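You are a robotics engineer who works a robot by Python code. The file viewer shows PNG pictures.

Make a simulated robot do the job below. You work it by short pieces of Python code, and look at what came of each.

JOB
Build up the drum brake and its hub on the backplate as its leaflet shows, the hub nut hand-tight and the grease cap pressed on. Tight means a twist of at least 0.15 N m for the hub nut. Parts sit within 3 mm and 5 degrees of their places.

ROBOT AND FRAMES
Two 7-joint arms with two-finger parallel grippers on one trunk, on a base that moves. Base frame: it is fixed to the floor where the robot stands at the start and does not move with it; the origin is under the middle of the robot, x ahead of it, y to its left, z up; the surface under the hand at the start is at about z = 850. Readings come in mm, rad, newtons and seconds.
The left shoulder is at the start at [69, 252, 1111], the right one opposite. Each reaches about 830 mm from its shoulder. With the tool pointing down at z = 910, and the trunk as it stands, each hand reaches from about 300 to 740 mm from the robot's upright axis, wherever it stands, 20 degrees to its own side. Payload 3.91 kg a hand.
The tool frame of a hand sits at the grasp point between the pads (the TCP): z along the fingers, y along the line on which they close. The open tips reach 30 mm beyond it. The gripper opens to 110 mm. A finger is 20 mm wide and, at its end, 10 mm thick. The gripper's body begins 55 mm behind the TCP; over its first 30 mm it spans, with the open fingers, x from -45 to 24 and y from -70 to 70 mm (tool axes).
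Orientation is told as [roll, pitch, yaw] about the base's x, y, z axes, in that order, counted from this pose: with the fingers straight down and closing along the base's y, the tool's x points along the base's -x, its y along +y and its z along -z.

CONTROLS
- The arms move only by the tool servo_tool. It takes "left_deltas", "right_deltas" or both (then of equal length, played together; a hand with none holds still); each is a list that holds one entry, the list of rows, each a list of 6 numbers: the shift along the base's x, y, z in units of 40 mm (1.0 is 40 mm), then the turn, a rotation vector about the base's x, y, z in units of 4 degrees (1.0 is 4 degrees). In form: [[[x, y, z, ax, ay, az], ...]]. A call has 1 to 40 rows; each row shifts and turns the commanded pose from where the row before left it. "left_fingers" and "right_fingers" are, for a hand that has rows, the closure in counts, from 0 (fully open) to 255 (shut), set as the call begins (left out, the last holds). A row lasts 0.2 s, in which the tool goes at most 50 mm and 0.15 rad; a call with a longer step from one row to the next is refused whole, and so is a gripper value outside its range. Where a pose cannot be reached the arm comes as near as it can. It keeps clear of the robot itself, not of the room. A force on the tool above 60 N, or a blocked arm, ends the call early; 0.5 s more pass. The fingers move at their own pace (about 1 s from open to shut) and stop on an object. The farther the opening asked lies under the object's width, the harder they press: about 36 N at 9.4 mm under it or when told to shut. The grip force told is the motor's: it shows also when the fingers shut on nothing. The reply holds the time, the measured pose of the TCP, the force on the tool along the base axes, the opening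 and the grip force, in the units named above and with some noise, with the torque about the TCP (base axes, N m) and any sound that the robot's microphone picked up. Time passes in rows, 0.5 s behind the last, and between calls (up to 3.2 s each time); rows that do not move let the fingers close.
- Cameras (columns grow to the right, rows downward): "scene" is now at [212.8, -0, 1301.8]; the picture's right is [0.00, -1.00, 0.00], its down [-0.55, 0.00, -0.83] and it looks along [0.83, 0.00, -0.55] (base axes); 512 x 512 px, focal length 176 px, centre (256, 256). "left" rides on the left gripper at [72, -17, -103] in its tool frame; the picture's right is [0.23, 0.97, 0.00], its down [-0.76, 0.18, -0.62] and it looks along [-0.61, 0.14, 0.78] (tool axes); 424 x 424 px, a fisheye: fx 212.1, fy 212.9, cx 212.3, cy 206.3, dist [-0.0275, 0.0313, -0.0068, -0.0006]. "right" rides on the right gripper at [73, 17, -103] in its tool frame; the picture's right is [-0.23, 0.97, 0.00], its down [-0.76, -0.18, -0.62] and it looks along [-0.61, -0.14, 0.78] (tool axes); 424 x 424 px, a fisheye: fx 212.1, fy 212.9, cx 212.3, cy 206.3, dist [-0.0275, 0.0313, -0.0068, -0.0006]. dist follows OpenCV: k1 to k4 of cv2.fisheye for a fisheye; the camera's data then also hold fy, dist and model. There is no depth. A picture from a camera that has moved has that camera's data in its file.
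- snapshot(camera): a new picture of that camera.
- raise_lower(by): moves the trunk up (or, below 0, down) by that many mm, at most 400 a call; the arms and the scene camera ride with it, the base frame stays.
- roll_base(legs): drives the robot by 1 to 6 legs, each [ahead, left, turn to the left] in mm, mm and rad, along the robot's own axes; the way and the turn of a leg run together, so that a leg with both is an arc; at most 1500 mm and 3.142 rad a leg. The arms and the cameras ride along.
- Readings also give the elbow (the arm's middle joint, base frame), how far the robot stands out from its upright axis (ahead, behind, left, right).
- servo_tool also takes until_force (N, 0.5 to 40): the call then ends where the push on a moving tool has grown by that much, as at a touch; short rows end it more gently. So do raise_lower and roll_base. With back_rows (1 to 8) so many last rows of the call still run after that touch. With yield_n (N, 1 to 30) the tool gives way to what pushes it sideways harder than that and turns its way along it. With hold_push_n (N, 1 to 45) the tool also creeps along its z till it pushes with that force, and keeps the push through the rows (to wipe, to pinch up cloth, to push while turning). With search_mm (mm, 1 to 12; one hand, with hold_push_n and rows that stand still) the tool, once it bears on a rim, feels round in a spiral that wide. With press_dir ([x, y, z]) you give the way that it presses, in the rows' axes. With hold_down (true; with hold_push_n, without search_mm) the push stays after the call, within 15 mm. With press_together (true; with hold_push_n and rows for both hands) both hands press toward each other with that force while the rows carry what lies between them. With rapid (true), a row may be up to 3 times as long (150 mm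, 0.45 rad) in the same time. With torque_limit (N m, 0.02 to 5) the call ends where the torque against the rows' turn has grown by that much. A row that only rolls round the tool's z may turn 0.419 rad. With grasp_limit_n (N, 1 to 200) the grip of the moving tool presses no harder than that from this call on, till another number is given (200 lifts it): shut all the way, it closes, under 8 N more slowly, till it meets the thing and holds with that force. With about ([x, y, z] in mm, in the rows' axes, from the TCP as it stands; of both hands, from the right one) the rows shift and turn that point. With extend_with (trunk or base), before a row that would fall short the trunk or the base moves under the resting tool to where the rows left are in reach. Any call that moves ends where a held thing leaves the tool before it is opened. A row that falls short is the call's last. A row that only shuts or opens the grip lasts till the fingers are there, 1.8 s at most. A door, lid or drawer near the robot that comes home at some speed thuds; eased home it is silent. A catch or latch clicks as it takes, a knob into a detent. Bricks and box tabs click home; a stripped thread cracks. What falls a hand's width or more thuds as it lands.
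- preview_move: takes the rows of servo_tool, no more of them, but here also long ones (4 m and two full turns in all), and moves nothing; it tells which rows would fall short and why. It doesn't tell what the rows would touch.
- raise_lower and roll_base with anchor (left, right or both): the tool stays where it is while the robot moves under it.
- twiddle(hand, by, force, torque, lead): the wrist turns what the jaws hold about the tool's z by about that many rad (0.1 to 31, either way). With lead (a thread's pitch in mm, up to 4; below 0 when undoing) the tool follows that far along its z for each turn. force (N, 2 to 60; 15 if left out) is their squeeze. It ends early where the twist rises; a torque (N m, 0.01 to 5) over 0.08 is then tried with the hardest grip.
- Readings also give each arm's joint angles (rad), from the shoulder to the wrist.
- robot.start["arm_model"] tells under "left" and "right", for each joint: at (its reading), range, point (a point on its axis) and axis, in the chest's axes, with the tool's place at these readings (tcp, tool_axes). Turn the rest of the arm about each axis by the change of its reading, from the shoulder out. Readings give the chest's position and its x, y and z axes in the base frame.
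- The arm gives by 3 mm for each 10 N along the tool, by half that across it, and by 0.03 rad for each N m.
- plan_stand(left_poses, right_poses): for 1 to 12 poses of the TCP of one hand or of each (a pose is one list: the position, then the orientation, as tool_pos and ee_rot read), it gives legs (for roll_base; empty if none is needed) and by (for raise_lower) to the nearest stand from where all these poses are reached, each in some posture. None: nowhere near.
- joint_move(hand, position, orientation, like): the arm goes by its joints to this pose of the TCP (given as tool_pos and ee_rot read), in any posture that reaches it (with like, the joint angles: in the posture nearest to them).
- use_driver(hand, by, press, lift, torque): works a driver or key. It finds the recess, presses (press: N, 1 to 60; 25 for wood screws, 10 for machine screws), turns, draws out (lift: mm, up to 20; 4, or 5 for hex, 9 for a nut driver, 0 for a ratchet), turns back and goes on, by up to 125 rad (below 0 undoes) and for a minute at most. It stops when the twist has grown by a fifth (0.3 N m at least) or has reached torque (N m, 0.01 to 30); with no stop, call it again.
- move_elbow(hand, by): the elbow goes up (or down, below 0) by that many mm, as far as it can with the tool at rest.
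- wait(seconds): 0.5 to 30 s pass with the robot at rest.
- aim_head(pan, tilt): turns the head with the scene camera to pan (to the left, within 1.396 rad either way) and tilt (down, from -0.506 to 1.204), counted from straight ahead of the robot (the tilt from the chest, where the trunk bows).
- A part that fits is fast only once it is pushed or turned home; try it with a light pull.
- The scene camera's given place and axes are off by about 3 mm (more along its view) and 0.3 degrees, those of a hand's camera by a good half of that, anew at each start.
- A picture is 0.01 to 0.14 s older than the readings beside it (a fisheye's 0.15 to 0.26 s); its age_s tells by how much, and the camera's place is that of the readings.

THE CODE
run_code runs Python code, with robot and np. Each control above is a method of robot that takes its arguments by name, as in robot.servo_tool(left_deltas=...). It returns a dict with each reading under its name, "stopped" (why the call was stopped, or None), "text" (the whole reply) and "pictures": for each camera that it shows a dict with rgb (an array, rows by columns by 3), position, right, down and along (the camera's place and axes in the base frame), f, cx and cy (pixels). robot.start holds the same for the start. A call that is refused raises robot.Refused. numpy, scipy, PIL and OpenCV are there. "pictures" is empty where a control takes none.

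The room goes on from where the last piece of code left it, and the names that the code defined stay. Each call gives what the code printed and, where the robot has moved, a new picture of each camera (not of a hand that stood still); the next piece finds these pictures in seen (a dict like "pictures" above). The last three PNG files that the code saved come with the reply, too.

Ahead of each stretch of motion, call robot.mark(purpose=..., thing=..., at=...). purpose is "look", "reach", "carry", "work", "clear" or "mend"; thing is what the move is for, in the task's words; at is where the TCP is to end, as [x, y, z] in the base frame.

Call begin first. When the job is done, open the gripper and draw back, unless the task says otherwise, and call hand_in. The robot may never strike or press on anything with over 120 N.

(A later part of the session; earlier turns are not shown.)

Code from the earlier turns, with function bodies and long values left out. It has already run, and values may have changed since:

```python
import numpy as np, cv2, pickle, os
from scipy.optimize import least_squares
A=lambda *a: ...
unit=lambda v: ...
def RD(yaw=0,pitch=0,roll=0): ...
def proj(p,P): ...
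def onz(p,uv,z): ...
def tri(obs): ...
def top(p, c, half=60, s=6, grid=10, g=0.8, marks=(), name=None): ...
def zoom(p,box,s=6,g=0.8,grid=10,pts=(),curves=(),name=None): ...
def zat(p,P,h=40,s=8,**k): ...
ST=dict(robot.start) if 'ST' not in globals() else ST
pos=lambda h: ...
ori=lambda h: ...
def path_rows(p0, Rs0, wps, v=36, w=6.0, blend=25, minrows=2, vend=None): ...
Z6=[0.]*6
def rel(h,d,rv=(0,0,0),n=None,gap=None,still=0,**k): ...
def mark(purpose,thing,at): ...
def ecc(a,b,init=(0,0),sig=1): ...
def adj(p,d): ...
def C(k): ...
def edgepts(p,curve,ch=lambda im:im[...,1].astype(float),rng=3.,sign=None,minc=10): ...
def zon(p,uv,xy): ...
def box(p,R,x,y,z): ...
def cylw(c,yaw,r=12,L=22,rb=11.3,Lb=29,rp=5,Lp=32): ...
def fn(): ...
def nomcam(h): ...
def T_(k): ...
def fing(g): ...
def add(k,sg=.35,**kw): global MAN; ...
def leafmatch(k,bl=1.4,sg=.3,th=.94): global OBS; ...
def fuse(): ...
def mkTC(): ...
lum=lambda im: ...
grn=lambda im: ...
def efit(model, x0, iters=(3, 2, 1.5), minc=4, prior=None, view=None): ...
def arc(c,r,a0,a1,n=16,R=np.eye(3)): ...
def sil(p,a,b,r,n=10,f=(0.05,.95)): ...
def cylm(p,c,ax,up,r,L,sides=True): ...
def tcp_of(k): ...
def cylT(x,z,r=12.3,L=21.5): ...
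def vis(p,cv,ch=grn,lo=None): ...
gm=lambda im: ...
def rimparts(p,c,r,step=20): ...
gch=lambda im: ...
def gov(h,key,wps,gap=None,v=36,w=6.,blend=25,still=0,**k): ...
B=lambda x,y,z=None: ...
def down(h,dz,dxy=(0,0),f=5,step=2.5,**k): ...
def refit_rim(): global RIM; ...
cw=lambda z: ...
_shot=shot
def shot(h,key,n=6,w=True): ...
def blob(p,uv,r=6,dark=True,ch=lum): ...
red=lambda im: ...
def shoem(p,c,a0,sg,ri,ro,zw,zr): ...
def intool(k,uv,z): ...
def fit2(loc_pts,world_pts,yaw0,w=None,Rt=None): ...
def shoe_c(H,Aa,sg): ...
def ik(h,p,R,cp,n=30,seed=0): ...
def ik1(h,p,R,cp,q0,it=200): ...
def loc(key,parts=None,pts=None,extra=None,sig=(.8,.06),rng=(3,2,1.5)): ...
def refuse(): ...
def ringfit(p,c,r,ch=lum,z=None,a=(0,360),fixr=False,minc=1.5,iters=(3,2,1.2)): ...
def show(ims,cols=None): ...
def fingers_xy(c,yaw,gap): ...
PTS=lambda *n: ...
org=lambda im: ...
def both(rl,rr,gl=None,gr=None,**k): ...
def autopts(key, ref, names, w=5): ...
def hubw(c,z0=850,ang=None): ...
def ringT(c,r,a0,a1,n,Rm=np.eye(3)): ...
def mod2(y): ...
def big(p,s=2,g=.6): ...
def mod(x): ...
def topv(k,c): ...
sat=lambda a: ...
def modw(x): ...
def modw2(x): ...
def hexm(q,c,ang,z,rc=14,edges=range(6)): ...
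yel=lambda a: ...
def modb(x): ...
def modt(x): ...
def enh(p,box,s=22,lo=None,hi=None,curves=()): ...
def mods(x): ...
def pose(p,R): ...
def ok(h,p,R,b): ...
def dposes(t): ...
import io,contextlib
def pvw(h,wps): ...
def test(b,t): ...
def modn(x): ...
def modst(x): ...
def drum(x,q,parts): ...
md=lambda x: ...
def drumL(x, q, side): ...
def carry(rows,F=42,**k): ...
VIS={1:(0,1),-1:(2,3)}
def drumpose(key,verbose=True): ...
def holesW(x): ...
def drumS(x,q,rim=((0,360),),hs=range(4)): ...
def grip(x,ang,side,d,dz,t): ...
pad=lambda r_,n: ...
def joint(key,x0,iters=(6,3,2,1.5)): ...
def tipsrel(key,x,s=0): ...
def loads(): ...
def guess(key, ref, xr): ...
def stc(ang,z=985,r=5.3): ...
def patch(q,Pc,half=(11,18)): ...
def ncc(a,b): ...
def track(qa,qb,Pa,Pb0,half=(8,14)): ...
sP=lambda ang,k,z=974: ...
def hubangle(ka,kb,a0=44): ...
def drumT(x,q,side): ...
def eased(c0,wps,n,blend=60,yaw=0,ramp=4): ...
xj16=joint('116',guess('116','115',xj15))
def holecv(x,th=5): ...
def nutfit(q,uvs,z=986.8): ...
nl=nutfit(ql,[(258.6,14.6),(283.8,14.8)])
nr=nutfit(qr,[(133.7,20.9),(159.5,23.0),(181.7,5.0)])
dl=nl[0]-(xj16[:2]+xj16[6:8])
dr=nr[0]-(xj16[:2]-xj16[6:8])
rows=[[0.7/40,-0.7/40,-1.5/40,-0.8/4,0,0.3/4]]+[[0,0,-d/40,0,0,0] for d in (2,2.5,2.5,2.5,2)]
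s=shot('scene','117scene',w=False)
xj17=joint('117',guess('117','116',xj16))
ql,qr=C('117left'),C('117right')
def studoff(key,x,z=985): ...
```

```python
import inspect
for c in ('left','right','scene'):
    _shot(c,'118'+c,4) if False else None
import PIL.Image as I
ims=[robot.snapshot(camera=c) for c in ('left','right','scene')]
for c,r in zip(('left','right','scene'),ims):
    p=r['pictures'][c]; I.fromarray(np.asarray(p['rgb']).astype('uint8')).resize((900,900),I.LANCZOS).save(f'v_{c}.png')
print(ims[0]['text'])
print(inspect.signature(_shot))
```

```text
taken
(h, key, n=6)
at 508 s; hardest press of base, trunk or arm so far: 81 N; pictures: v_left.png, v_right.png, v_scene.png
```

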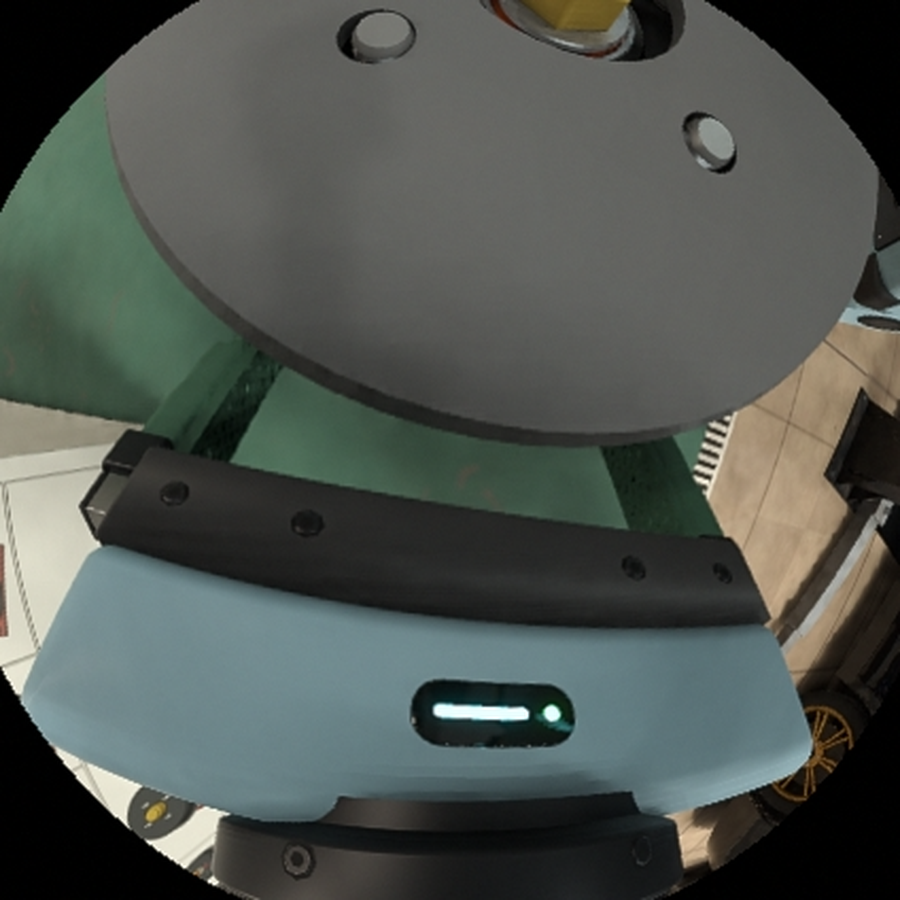

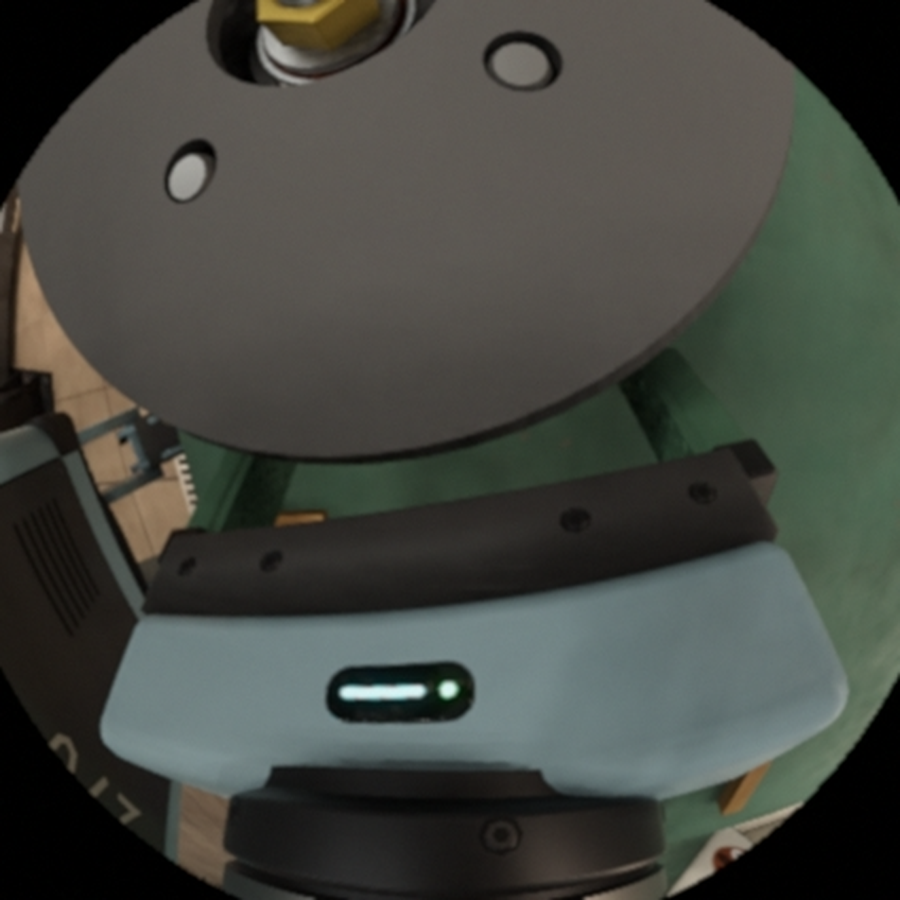

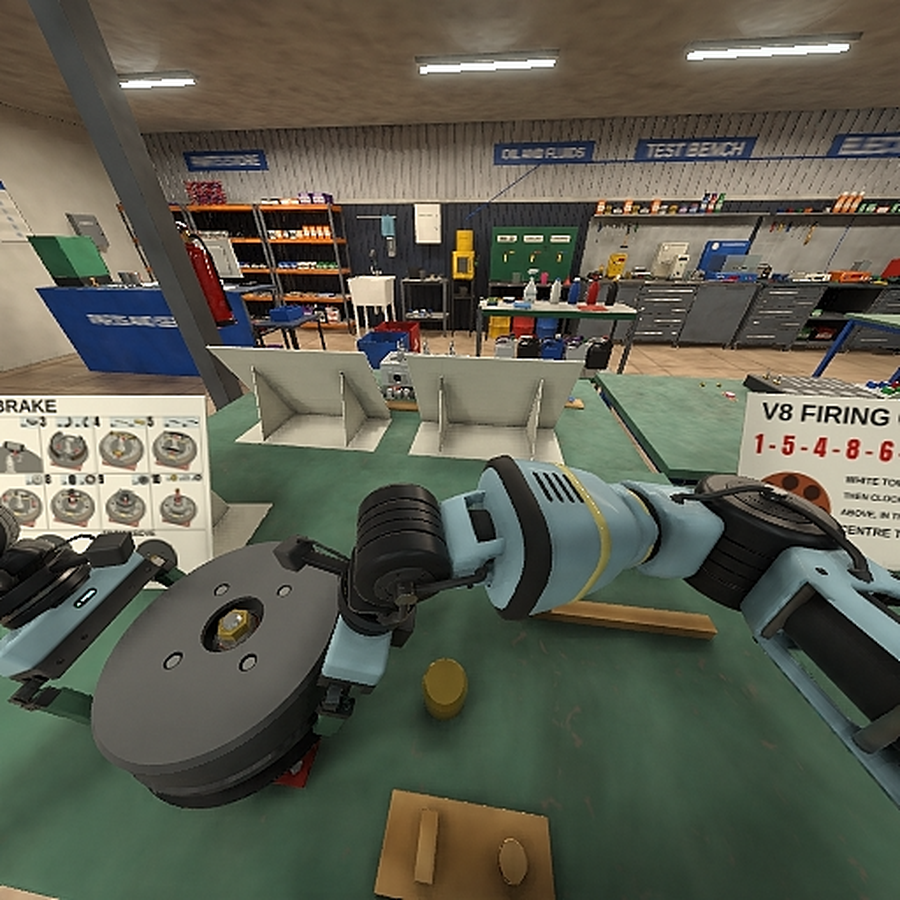

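```python
mid=(pos('left')+pos('right'))/2
mark('carry','drum',list(pos('right')+A(-5,-1,-4)))
rows=[[-0.85/40/3,-1.0/40/3,-4/40/3,0.7/4/3,0,0]]*3+[[0,0,0,0,0,-0.75/4]]*5+[Z6]*3
r=carry(rows,45)
loads()
shot('left','119left',w=False); shot('right','119right',w=False)
x=joint('119',guess('119','117',xj17)); xj19=x; tipsrel('119',x); studoff('119',x)
```

```text
left pos [537.1  18.9 930.6] rpy [ 0.46 27.16 84.91] F [  4.8  45.4 -16.1] T [ 0.81 -0.08 -0.27] gap 110.1 gf 0.5
right pos [ 518.2 -200.2  931.7] rpy [ -0.52  23.2  -95.4 ] F [ -3.2 -44.5 -17.1] T [-0.83  0.14  0.26] gap 110.2 gf 0.3
   t=510.5 stopped: None ["left joints allow a turn about the tool's z of: [1.92, -4.014]", "right joints allow a turn about the tool's z of: [2.967, -3.316]", 'hardest press of base, trunk or arm so far: 81 N', 'stops so far: 1']
   left press 45.2 shear 0.3 down 16.8 | far/near press 20.2 25.0 down 8.4 8.4
   right press 44.5 shear 0.4 down 16.2 | far/near press 19.9 24.7 down 8.8 7.4
119 fit [526.84 -91.2  980.58   0.51   0.08  39.89  -0.37  -0.01  -0.34] rms 0.43 n [6, 10, 16, 8, 14, 6, 11, 20, 12, 9]
   left far/near tip r [103.9, 104.1] below top [-72.6, -72.1] lowest z [899.2, 899.9]
   right far/near tip r [105.1, 105.3] below top [-71.6, -71.0] lowest z [900.6, 901.4]
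left 0 [0.31 0.89]
left 1 [-0.59 -0.85]
right 2 [ 1.29 -0.53]
right 3 [1.74 1.43]
studs - holes [0.69 0.23] angle 1.42
at 511 s; hardest press of base, trunk or arm so far: 81 N; pictures: scene, right, left
```

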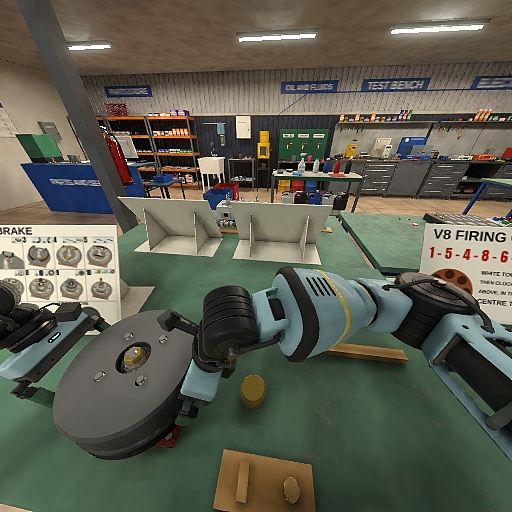

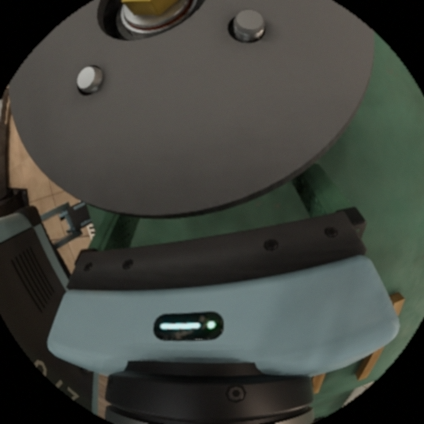

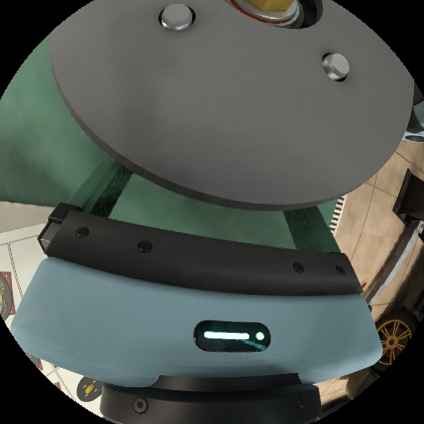

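```python
mark('carry','drum',list(pos('right')+A(-2,0.5,-1.5)))
rows=[[0.7/40/4,0.35/40/4,-1.5/40/4,-0.3/4/4,0,-0.65/4]]*4+[[0,0,0,0,0,0.6/4]]*2+[Z6]*3
r=carry(rows,45)
loads()
shot('left','120left',w=False); shot('right','120right',w=False)
x=joint('120',guess('120','119',xj19)); xj20=x; tipsrel('120',x); studoff('120',x)
```

```text
left pos [539.8  19.3 928.4] rpy [ 0.29 27.5  83.37] F [  5.1  44.1 -15.6] T [ 0.78 -0.15 -0.4 ] gap 110.1 gf 0.4
right pos [ 514.5 -199.3  930.7] rpy [ -0.46  22.92 -97.06] F [ -5.5 -44.2 -17.1] T [-0.83  0.12  0.26] gap 110.2 gf 0.0
   t=512.5 stopped: None ["left joints allow a turn about the tool's z of: [1.92, -4.014]", "right joints allow a turn about the tool's z of: [2.967, -3.491]", 'hardest press of base, trunk or arm so far: 81 N', 'stops so far: 1']
   left press 44.7 shear -0.3 down 16.8 | far/near press 18.8 25.9 down 7.9 9.0
   right press 44.0 shear 0.6 down 16.8 | far/near press 19.6 24.5 down 8.7 8.1
120 fit [526.25 -90.98 978.5    0.91  -0.02  38.39  -0.09  -0.83  -0.64] rms 0.52 n [8, 6, 15, 8, 14, 8, 10, 19, 12, 9]
   left far/near tip r [103.4, 103.7] below top [-72.8, -72.3] lowest z [897.2, 897.8]
   right far/near tip r [105.4, 105.5] below top [-71.5, -70.9] lowest z [898.4, 899.1]
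left 0 [0.95 0.03]
left 1 [-0.29 -0.81]
right 2 [ 1.46 -0.2 ]
right 3 [1.52 0.7 ]
studs - holes [ 0.91 -0.07] angle 0.82
at 513 s; hardest press of base, trunk or arm so far: 81 N; pictures: scene, right
```

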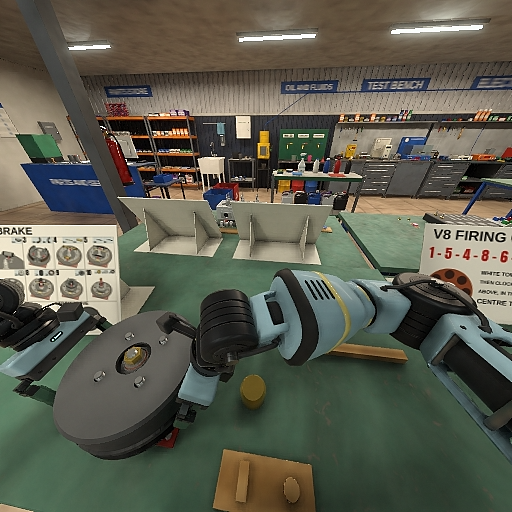

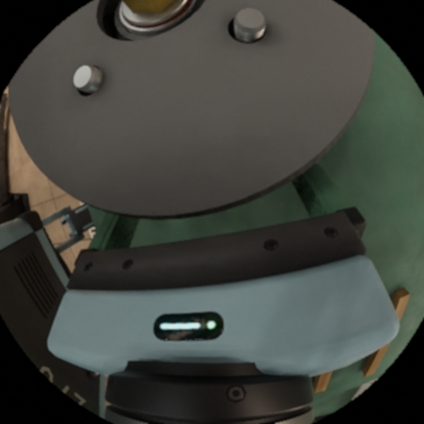

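```python
u=pos('left')-pos('right'); u[2]=0; u=unit(u); uq=u.copy()
def spread(steps,dx=(0,0,0),still=3):
    rl=[];rr=[]
    for i,s in enumerate(steps):
        d=A(*dx)/min(3,len(steps)) if i<3 else np.zeros(3)
        rl.append([float(v) for v in np.r_[(uq*s+d)/40,0,0,0]]); rr.append([float(v) for v in np.r_[(-uq*s+d)/40,0,0,0]])
    return both(rl+[Z6]*still,rr+[Z6]*still)
mark('carry','drum',list(pos('right')-uq*3))
spread([3,3,3,2,1.5,1,1,1,1],dx=(1.2,0,0))
loads()
shot('left','121left',w=False); shot('right','121right',w=False)
x=joint('121',guess('121','120',xj20)); xj21=x; tipsrel('121',x); studoff('121',x)
```

```text
left pos [540.9  24.2 928.7] rpy [ 0.74 28.48 84.  ] F [  1.4  13.4 -14.2] T [0.51 0.13 0.11] gap 110.0 gf 0.2
right pos [ 513.4 -204.4  937.7] rpy [  0.17  25.1  -97.23] F [ -2.4 -12.   -4.4] T [-0.34 -0.07 -0.09] gap 110.1 gf 0.1
   t=515.0 stopped: None ["left joints allow a turn about the tool's z of: [1.745, -4.014]", "right joints allow a turn about the tool's z of: [2.967, -3.491]", 'hardest press of base, trunk or arm so far: 81 N', 'stops so far: 1']
   left press 13.6 shear -0.0 down 14.9 | far/near press 7.8 5.8 down 9.2 5.7
   right press 11.5 shear -0.6 down 7.1 | far/near press 6.7 4.9 down 2.5 4.7
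121 fit [526.89 -89.47 980.63  -5.41   0.72  39.59  -0.66  -0.6    0.04] rms 0.70 n [7, 4, 11, 0, 2, 7, 7, 9, 1, 0]
   left far/near tip r [113.1, 112.5] below top [-65.6, -64.6] lowest z [896.3, 897.6]
   right far/near tip r [104.5, 104.2] below top [-74.4, -74.8] lowest z [906.4, 906.2]
left 0 [0.05 2.03]
left 1 [ 1.03 -1.62]
right 2 [-0.79 -2.23]
right 3 [-0.52 -2.77]
studs - holes [-0.06 -1.15] angle 0.24
at 515 s; hardest press of base, trunk or arm so far: 81 N; pictures: scene, right, left
```

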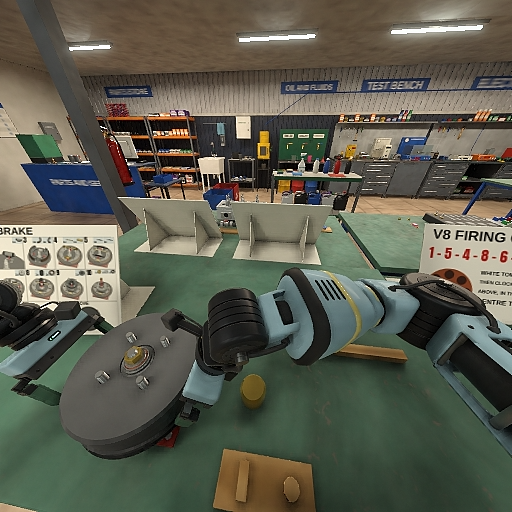

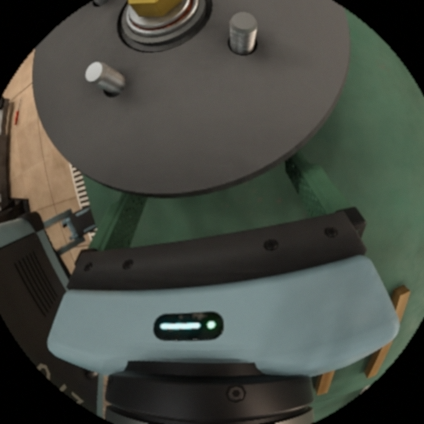

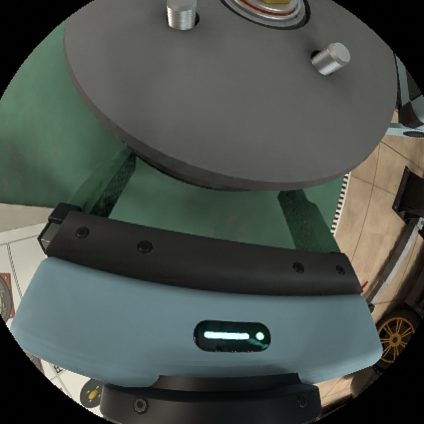

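```python
for z0,rx in ((966,0),(968,1),(969,2)):
    x=joint('121',A(527.8,-90.3,z0) .tolist()+[rx,0,38.5] if False else np.array([527.8,-90.3,z0,rx,0,38.5])); tipsrel('121',x)
xj21=x
```

```text
121 fit [527.8  -92.44 967.64   1.84  -0.05  38.7   -0.39  -0.83   0.21] rms 0.53 n [7, 8, 19, 11, 13, 7, 7, 7, 8, 14]
   left far/near tip r [107.4, 108.5] below top [-64.8, -63.9] lowest z [896.3, 897.6]
   right far/near tip r [108.9, 109.6] below top [-49.4, -50.0] lowest z [906.4, 906.2]
121 fit [527.25 -91.11 969.01   2.59  -0.69  39.32  -0.27  -2.28  -1.91] rms 0.66 n [8, 8, 19, 10, 13, 3, 7, 16, 8, 8]
   left far/near tip r [106.6, 108.0] below top [-65.9, -63.9] lowest z [896.3, 897.6]
   right far/near tip r [112.2, 112.4] below top [-51.9, -51.5] lowest z [906.4, 906.2]
121 fit [527.43 -91.03 969.43   0.81  -0.23  38.95  -0.49  -2.68   0.06] rms 0.75 n [7, 5, 16, 10, 13, 2, 7, 17, 9, 12]
   left far/near tip r [108.8, 109.8] below top [-65.1, -63.6] lowest z [896.3, 897.6]
   right far/near tip r [111.1, 111.4] below top [-53.2, -53.2] lowest z [906.4, 906.2]
at 515 s; hardest press of base, trunk or arm so far: 81 N; pictures: none, as the robot has not moved
```

```python
mark('clear','drum',list(pos('right')-uq*12))
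spread([1.5,1.5,1.5,1.5,2,3,3,3],still=2)
shot('left','122left',w=False); shot('right','122right',w=False); shot('scene','122scene',w=False)
for z0 in (964.5,966):
    x=joint('122',np.array([527.8,-90.3,z0,0,0,38.5])); 
tipsrel('122',x); xj22=x
print(ST.get('heard'))
```

```text
left pos [541.7  36.2 932.4] rpy [-0.06 29.79 83.25] F [ 0.8  0.6 -0.4] T [0.02 0.02 0.03] gap 110.0 gf 0.1
right pos [ 511.2 -218.9  940.6] rpy [ -0.11  26.36 -97.06] F [ 0.1 -0.3  0.2] T [ 0.   -0.03  0.01] gap 110.1 gf 0.0
   t=517.1 stopped: None ["left joints allow a turn about the tool's z of: [1.745, -4.189]", "right joints allow a turn about the tool's z of: [2.967, -3.491]", 'hardest press of base, trunk or arm so far: 81 N', 'stops so far: 1']
122 fit [528.52 -90.91 965.56   0.08   1.59  39.06  -0.16  -0.74  -0.23] rms 0.63 n [9, 6, 18, 14, 7, 7, 7, 18, 9, 14]
122 fit [528.24 -91.05 965.51   0.29   1.29  39.76  -0.18  -0.71  -0.22] rms 0.64 n [6, 6, 18, 14, 7, 6, 8, 18, 9, 14]
   left far/near tip r [117.7, 118.7] below top [-52.3, -54.9] lowest z [902.0, 902.0]
   right far/near tip r [121.0, 121.8] below top [-46.2, -48.7] lowest z [909.1, 909.2]
snap
at 517 s; hardest press of base, trunk or arm so far: 81 N; pictures: scene, right, left
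```

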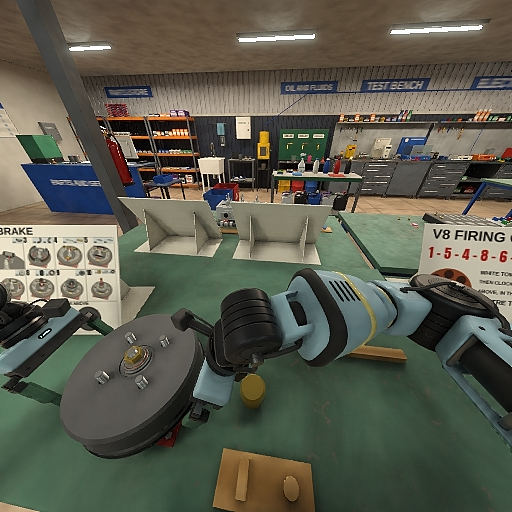

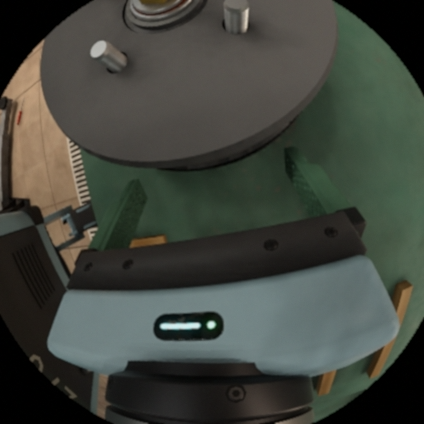

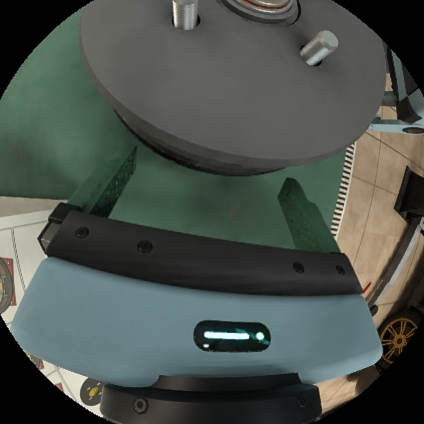

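```python
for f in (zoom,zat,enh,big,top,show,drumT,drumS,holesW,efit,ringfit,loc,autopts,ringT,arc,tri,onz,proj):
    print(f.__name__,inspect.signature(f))
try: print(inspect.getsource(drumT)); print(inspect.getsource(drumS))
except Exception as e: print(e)
def crop(key,box,name,s=5):
    q=C(key); im=I.fromarray(np.clip(np.asarray(q['rgb']),0,255).astype('uint8')).crop(box); im.resize((im.width*s,im.height*s),I.BICUBIC).save(name)
crop('122left',(130,0,400,190),'a.png',4); crop('122right',(60,0,330,190),'b.png',4); crop('122scene',(40,300,280,470),'c.png',5)
```

```text
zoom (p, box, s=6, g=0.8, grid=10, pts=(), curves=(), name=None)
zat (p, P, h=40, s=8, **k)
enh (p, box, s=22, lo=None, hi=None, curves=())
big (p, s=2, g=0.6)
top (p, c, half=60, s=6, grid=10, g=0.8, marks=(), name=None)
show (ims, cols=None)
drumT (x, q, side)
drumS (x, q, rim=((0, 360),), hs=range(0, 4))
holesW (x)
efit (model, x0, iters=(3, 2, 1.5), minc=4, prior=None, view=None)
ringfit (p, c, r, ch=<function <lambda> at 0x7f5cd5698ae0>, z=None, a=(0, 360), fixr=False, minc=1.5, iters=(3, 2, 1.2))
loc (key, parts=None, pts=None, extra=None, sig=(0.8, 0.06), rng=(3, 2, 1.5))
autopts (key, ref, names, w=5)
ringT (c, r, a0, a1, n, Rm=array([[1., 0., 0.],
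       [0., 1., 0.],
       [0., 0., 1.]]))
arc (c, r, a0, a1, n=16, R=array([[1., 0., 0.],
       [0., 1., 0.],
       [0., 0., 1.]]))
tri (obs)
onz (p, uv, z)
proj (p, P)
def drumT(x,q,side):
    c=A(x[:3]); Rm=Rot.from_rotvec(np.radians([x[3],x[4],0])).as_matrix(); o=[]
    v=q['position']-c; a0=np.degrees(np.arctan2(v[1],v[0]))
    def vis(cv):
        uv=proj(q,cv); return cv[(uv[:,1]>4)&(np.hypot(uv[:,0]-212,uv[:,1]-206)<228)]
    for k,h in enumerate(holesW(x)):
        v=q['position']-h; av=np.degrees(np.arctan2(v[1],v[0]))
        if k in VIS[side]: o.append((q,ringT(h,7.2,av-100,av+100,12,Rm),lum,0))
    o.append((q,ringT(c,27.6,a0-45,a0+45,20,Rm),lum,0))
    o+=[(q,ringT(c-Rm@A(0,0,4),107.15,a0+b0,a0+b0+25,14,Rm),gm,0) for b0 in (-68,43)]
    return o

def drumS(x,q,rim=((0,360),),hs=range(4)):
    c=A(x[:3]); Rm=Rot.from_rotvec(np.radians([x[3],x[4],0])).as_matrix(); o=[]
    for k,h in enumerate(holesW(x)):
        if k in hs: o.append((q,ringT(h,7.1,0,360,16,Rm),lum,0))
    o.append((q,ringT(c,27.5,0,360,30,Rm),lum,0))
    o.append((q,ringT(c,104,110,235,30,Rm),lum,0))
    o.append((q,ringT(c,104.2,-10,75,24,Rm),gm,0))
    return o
at 517 s; hardest press of base, trunk or arm so far: 81 N; pictures: a.png, b.png, c.png
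```

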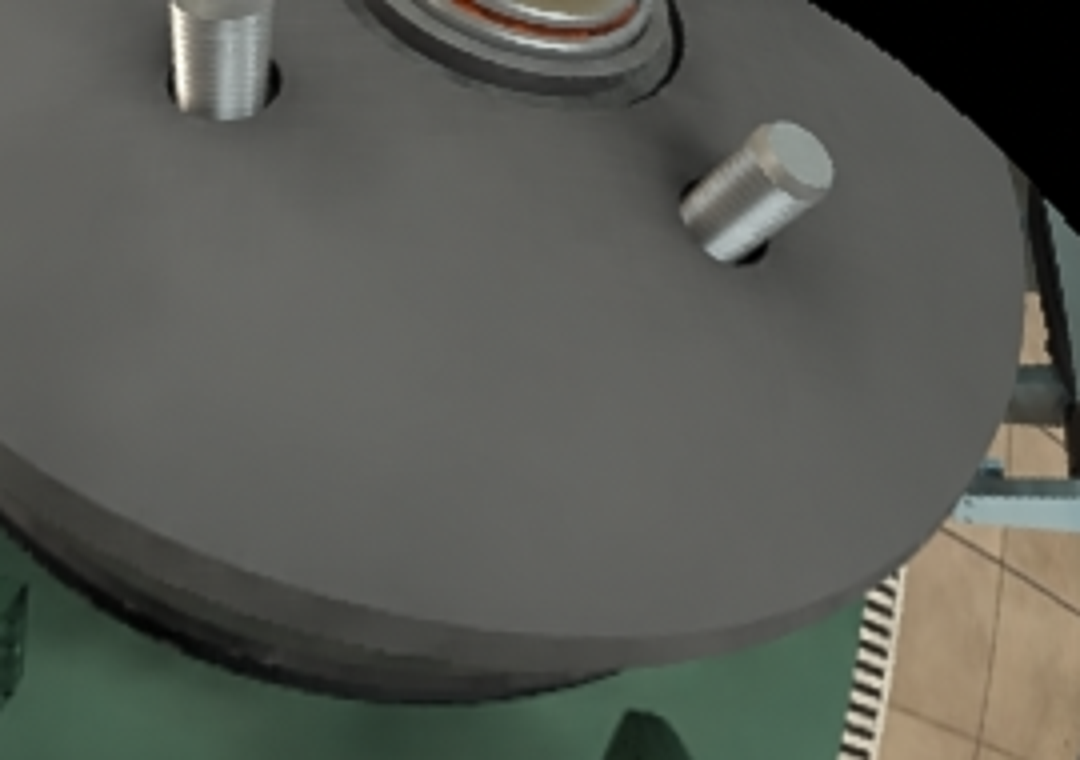

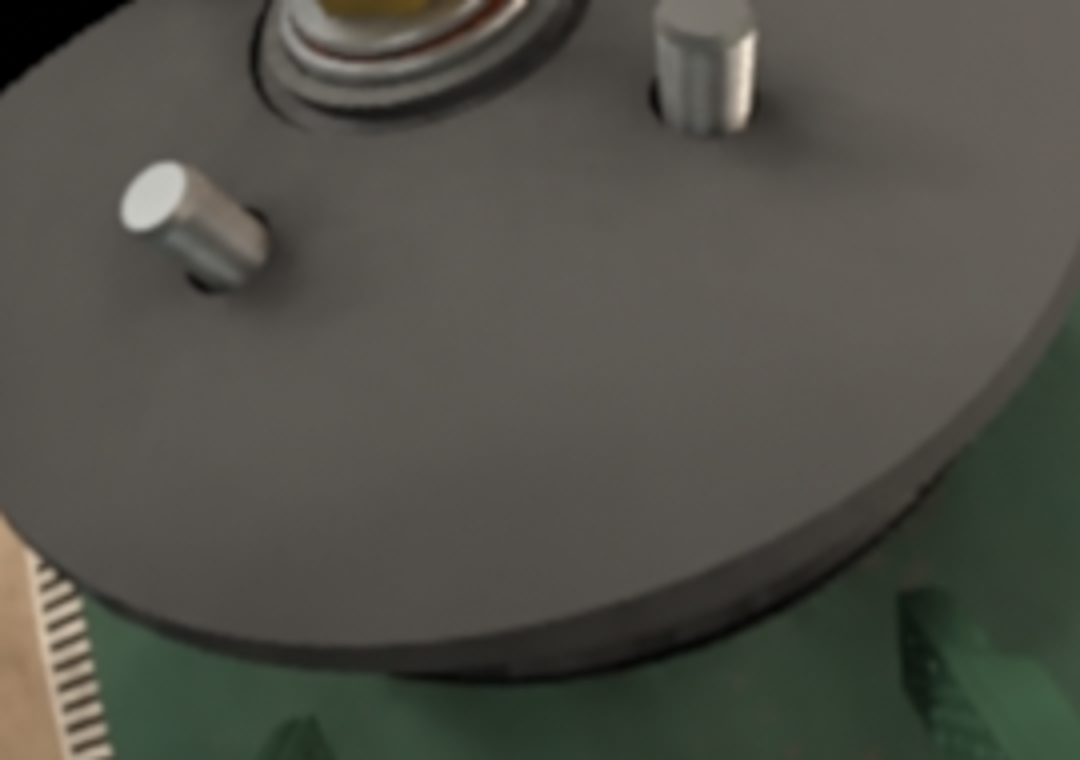

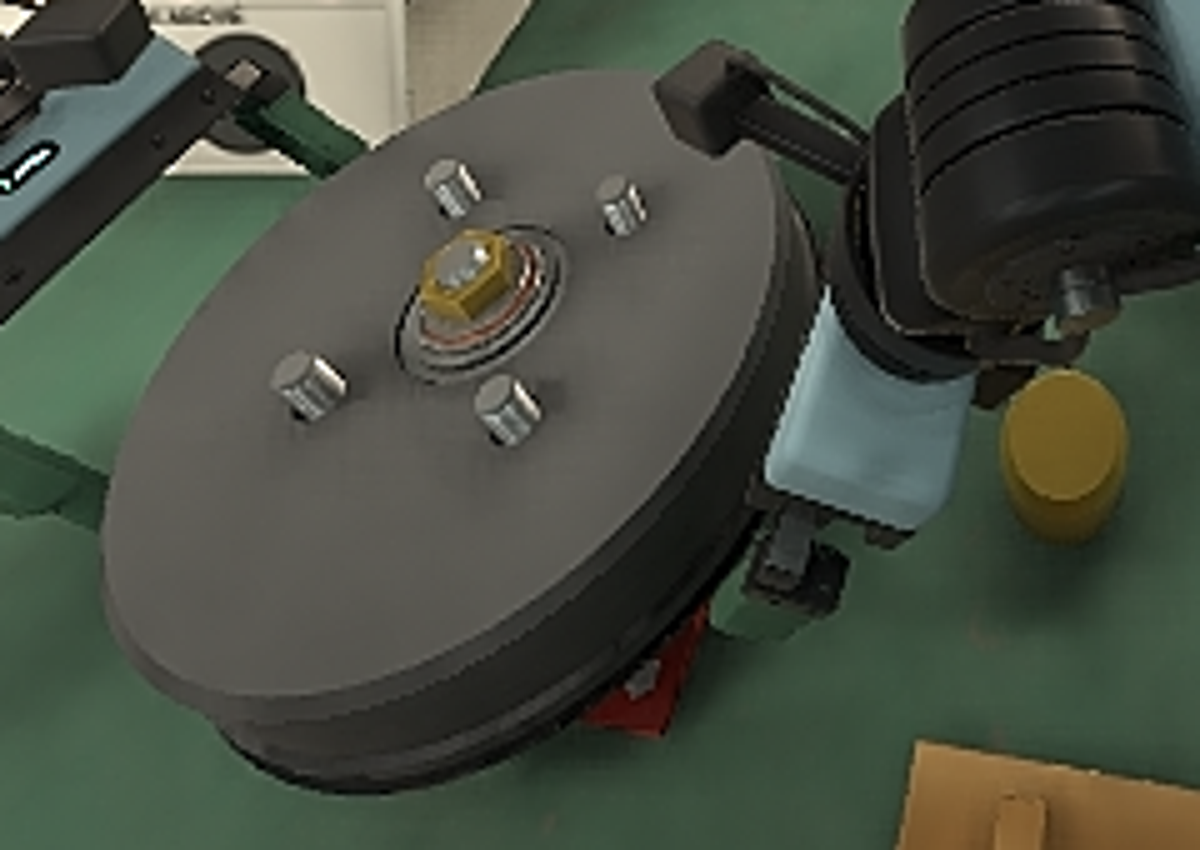

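```python
q=C('122scene')
zat(q,A(511,-302,870),h=24,s=18,curves=[arc(A(511,-302,885),26,0,360,40),arc(A(511,-302,850),26,0,360,40)])
for yw in (-96.5,):
    print(pvw('right',[(A(511,-302,940),RD(yw,0)),(A(511,-302,892),RD(yw,0)),(A(511,-290,1060),RD(yw,0)),(A(528,-90,1060),RD(yw,0)),(A(528,-90,1005),RD(yw,0))]))
print(pvw('left',[(A(545,70,950),RD(83,28)),(A(500,190,1040),RD(70,5))]))
print(ST['right_joint angles'],ST['right_elbow'],ST['left_elbow'],ST['chest position'])
```

```text
right hand would fall short: row 10, 11, 12, 13 (row 10: the arm would meet the robot's body; short by 15.0 mm and 0.0 rad; no clear posture reaches the last pose from here; it does with the base 71.0 mm ahead and 71.0 to the left; it does with the tool turned by [0.401, 0.332, 0.0] rad about the base axes; with extend_with the robot looks for a place from which the rows are in reach)
every row is in reach
[1.922, 0.222, -1.47, 2.061, -1.836, 1.271, 0.4] [550.6, -604.9, 1071.1] [277.3, 271.5, 1116.2] [204.1, -310.9, 1128.9]
at 517 s; hardest press of base, trunk or arm so far: 81 N; pictures: scene
```

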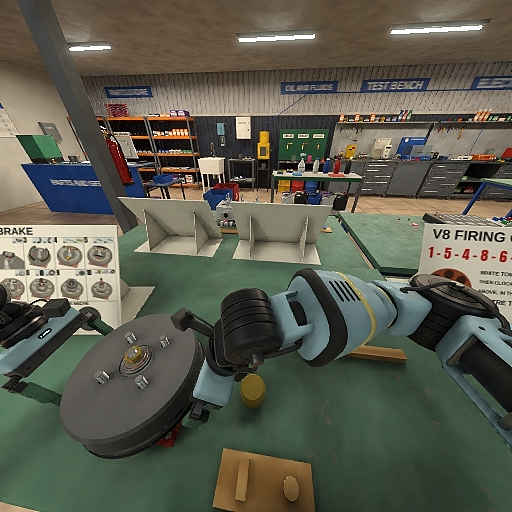

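```python
def padto(rl,rr):
    n=max(len(rl),len(rr)); return rl+[Z6]*(n-len(rl)), rr+[Z6]*(n-len(rr))
rl=path_rows(pos('left'),ori('left'),[(A(545,75,960),RD(83,28)),(A(500,190,1040),RD(70,5))],36,6,25)
rr=path_rows(pos('right'),ori('right'),[(A(511,-302,940),RD(-96.5,0)),(A(511,-302,892),RD(-96.5,0)),(A(511,-290,1060),RD(-96.5,0)),(A(528,-90,1060),RD(-96.5,0)),(A(528,-90,1005),RD(-96.5,0))],36,6,25)
a,b=padto(rl,rr); print(len(a))
r=robot.preview_move(left_deltas=[a],right_deltas=[b]); print(r['text'])
im=zat(q,A(511,-302,870),h=24,s=18,curves=[arc(A(511,-302,885),26,0,360,40),arc(A(511,-302,850),26,0,360,40)])
show([im])
```

```text
20
right hand would fall short: row 16, 17, 18 (row 16: the arm would meet the robot's body; short by 23.0 mm and 0.0 rad; no clear posture reaches the last pose from here; it does with the base 71.0 mm ahead and 71.0 to the left; it does with the tool turned by [0.401, 0.332, 0.0] rad about the base axes; with extend_with the robot looks for a place from which the rows are in reach)
at 517 s; hardest press of base, trunk or arm so far: 81 N; pictures: scene, v164.png
```

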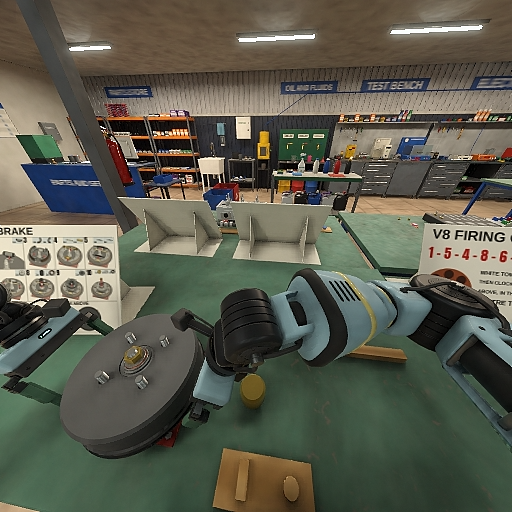

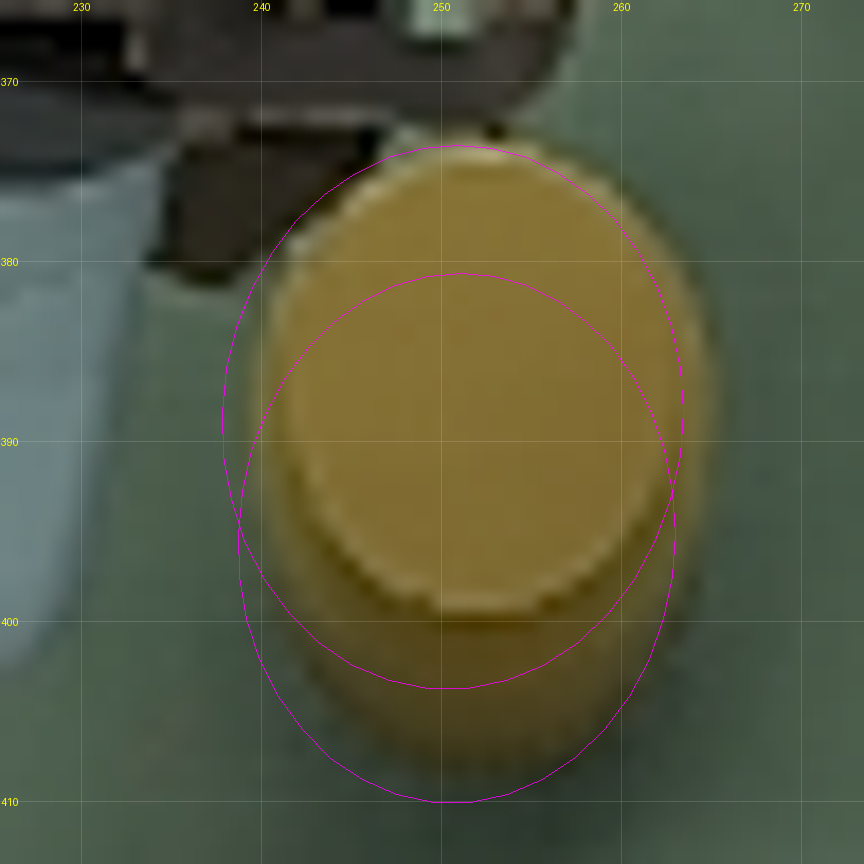

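```python
for s in (80,120,150,180):
    rr=path_rows(pos('right'),ori('right'),[(A(511,-302,940),RD(-96.5,0)),(A(511,-302,892),RD(-96.5,0)),(A(511,-300,1060),RD(-96.5,0)),(A(528,-90-s,1060),RD(-96.5,0)),(A(528,-90-s,995),RD(-96.5,0))],36,6,25)
    a,b=padto(rl,rr); print(s,robot.preview_move(left_deltas=[a],right_deltas=[b])['text'][:200])
print(ST['stands out'],ST['robot x, y, heading'],ST['trunk travel left (down, up)'])
ylw=lambda im: np.asarray(im,float)[...,0]-np.asarray(im,float)[...,2]
print(onz(q,(252.3,386.5),885),onz(q,(252.3,386.5),888),onz(q,(251.7,408.3),850),onz(q,(239.7,388),878),onz(q,(265.2,388),878))
```

```text
80 every row is in reach
120 every row is in reach
150 every row is in reach
180 every row is in reach
[463.0, 297.0, 648.0, 359.0] [151.2, -314.6, 0.002] [-380.0, 135.0]
[ 513.23 -305.29  885.  ] [ 512.16 -305.33  888.  ] [ 487.91 -304.13  850.  ] [ 513.11 -279.2   878.  ] [ 513.07 -331.9   878.  ]
at 517 s; hardest press of base, trunk or arm so far: 81 N; pictures: scene
```

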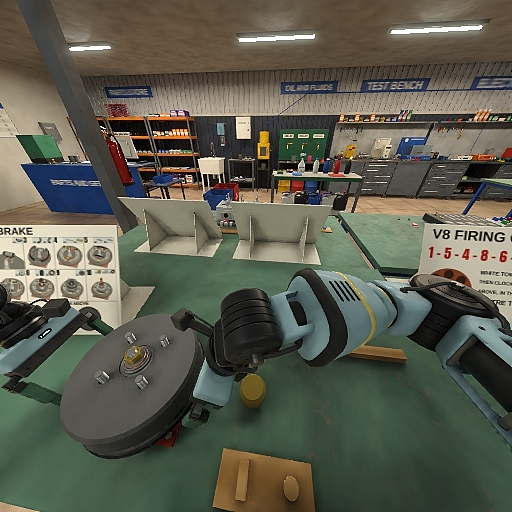

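```python
mark('reach','grease cap',[513,-305,930])
rl=path_rows(pos('left'),ori('left'),[(A(543,62,960),RD(83,26)),(A(520,110,1030),RD(78,10))],26,5,25)
rr=path_rows(pos('right'),ori('right'),[(A(513,-305,930),RD(-96.5,0))],20,5,25)
print(len(rl),len(rr))
both(rl,rr,gr=80)
shot('right','123'); shot('scene','123scene',w=False)
p=C('123'); print(ST['left_elbow'],ST['right_elbow'])
show([zat(p,A(513,-305,872),h=60,s=8,curves=[arc(A(513,-305,885),22,0,360,40),arc(A(513,-305,850),26,0,360,40)])])
```

```text
7 8
left pos [ 519.3  109.5 1032.9] rpy [-0.17  9.91 77.81] F [ 0.2  0.1 -0.8] T [-0.06  0.    0.02] gap 110.0 gf 0.0
right pos [ 512.8 -305.   929.4] rpy [  0.4   -0.23 -96.37] F [ 0.4 -0.7 -0.3] T [-0.01 -0.02 -0.01] gap 80.1 gf 0.0
   t=519.2 stopped: None ["left joints allow a turn about the tool's z of: [1.745, -4.189]", "right joints allow a turn about the tool's z of: [2.618, -3.316]", 'hardest press of base, trunk or arm so far: 81 N', 'stops so far: 1']
[261.0, 272.4, 1122.3] [555.7, -611.2, 1109.9]
at 520 s; hardest press of base, trunk or arm so far: 81 N; pictures: scene, right, left, v165.png
```

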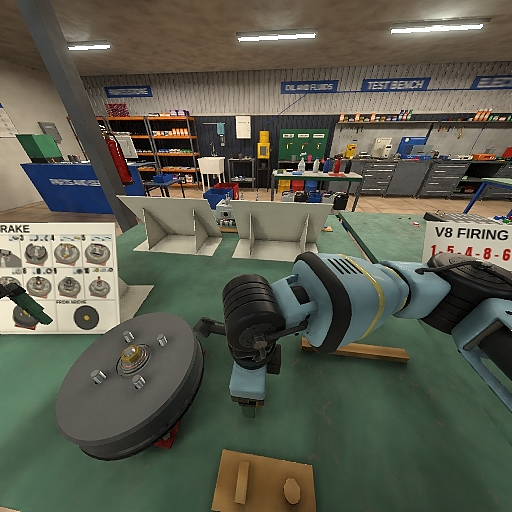

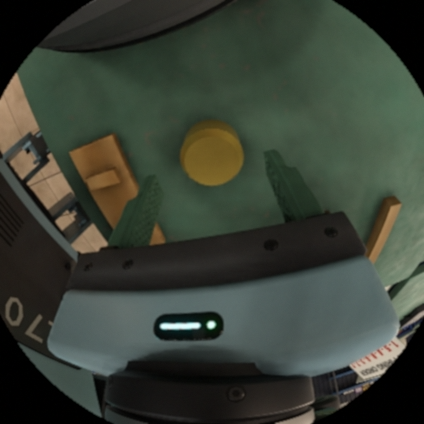

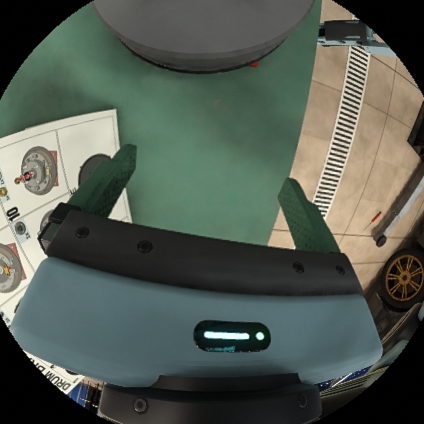

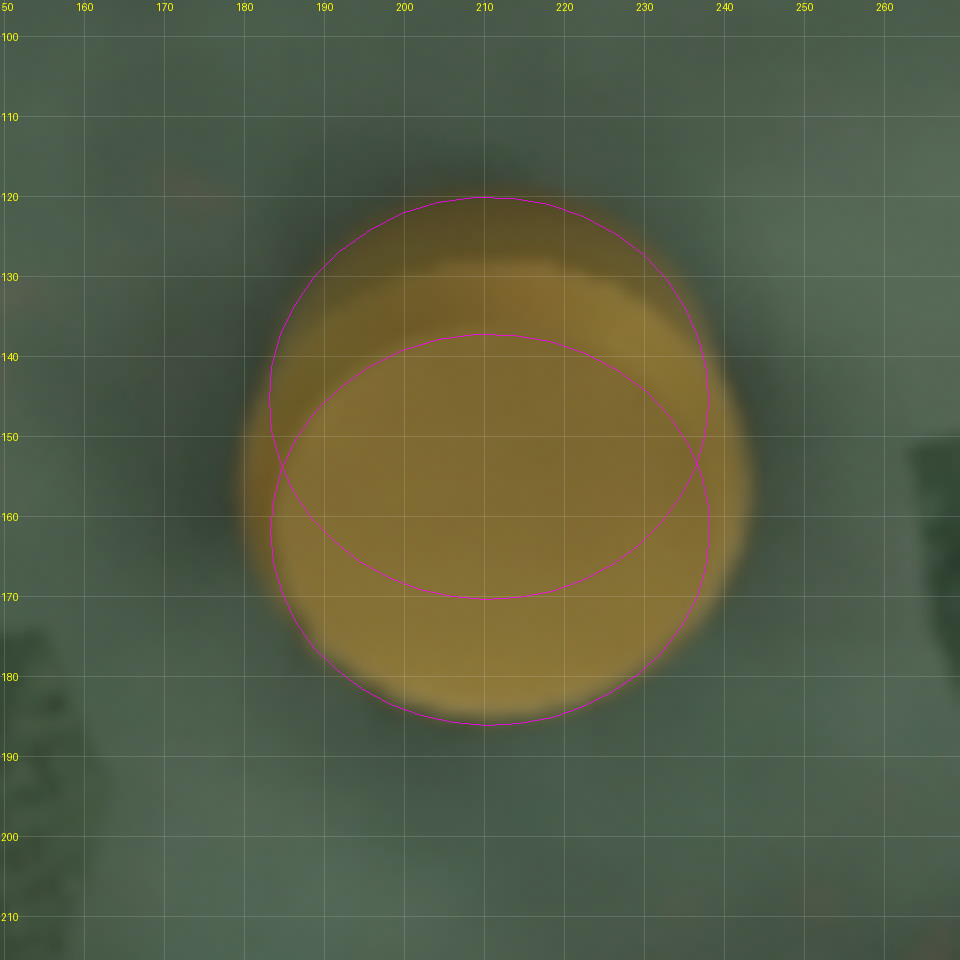

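```python
rb=lambda im: np.asarray(im,float)[...,0]-np.asarray(im,float)[...,1]
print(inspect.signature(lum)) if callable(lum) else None
def capm(x,p=p,zb=850):
    c=lambda z:A(x[0],x[1],z); R,zs,rt,zt=x[2:6]; v=p['position']-c(zb); a0=np.degrees(np.arctan2(v[1],v[0]))
    return [(p,arc(c(zb),R,a0-55,a0+55,20),gm,0),(p,arc(c(zb+zs),R,a0-50,a0+50,20),lum,0),(p,arc(c(zb+zs),R,a0+75,a0+115,10),gm,0),(p,arc(c(zb+zs),R,a0-115,a0-75,10),gm,0),(p,arc(c(zb+zt),rt,a0+150,a0+210,14),gm,0),(p,arc(c(zb+zt),rt,a0+20,a0+70,10),lum,0),(p,arc(c(zb+zt),rt,a0-70,a0-20,10),lum,0)]
xc=efit(capm,[513.5,-304.5,26.3,28,22,35],minc=1.0,iters=(3,2,1.5),prior=[99,99,99,99,2,2])
show([zat(p,A(513,-305,872),h=45,s=10,curves=[m[1] for m in capm(xc)])])
qs=C('123scene')
xd=efit(lambda x:drumS(x,qs),[528,-90,965,0,0,38.5],minc=1.2,iters=(2,1.5,1))
```

```text
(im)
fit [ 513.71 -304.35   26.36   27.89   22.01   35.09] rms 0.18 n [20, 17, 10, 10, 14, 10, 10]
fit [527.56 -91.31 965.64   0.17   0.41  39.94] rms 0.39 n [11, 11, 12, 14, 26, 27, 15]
at 520 s; hardest press of base, trunk or arm so far: 81 N; pictures: v166.png
```

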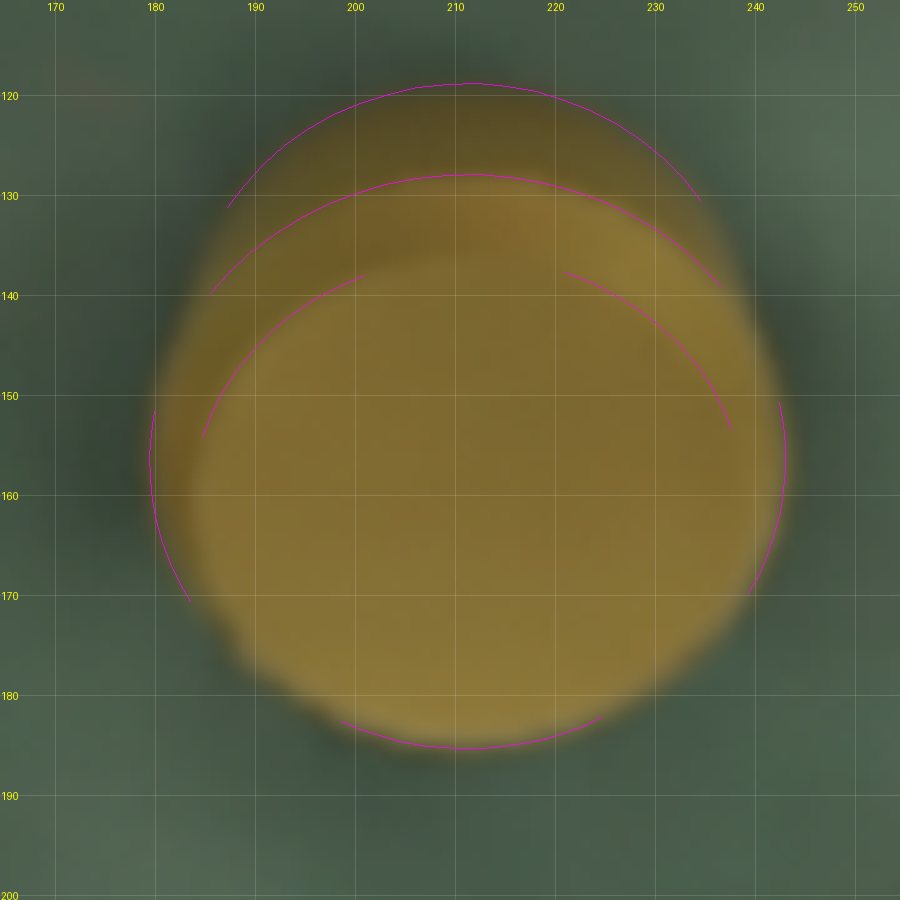

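```python
mark('reach','grease cap',[513.7,-304.35,888])
gov('right','123',[(A(513.7,-304.35,888),RD(-96.5,0))],gap=66,v=14)
rel('right',(0,0,0),n=1,gap=0)
shot('right','124')
p=C('124'); xg=efit(lambda x:capm(x,p),xc,minc=1.0,iters=(3,2,1.5),prior=[99,99,.3,.3,.3,.3])
T,R=tcp_of('124'); print(T,R.T@(A(xg[0],xg[1],850)-T), ST['right_finger_gap'])
```

```text
right pos [ 513.8 -304.   887.2] rpy [ -0.17  -0.29 -96.37] F [-0.6  0.1  0.5] T [0.   0.01 0.01] gap 65.9 gf 0.2
   t=521.3 stopped: None ["right joints allow a turn about the tool's z of: [2.793, -3.316]", 'hardest press of base, trunk or arm so far: 81 N', 'stops so far: 1']
right pos [ 513.9 -304.   887.3] rpy [ -0.17  -0.29 -96.37] F [-0.1  0.5 -0.2] T [ 0.01 -0.01 -0.01] gap 51.9 gf 36.1
   t=522.3 stopped: None ["right joints allow a turn about the tool's z of: [2.793, -3.316]", 'hardest press of base, trunk or arm so far: 81 N', 'stops so far: 1']
fit [ 513.55 -304.82   26.42   27.76   21.99   34.91] rms 0.27 n [20, 19, 7, 10, 14, 10, 5]
[ 513.52 -304.05  887.62] [-0.61  0.19 37.62] 51.9
at 523 s; hardest press of base, trunk or arm so far: 81 N; pictures: scene, right
```

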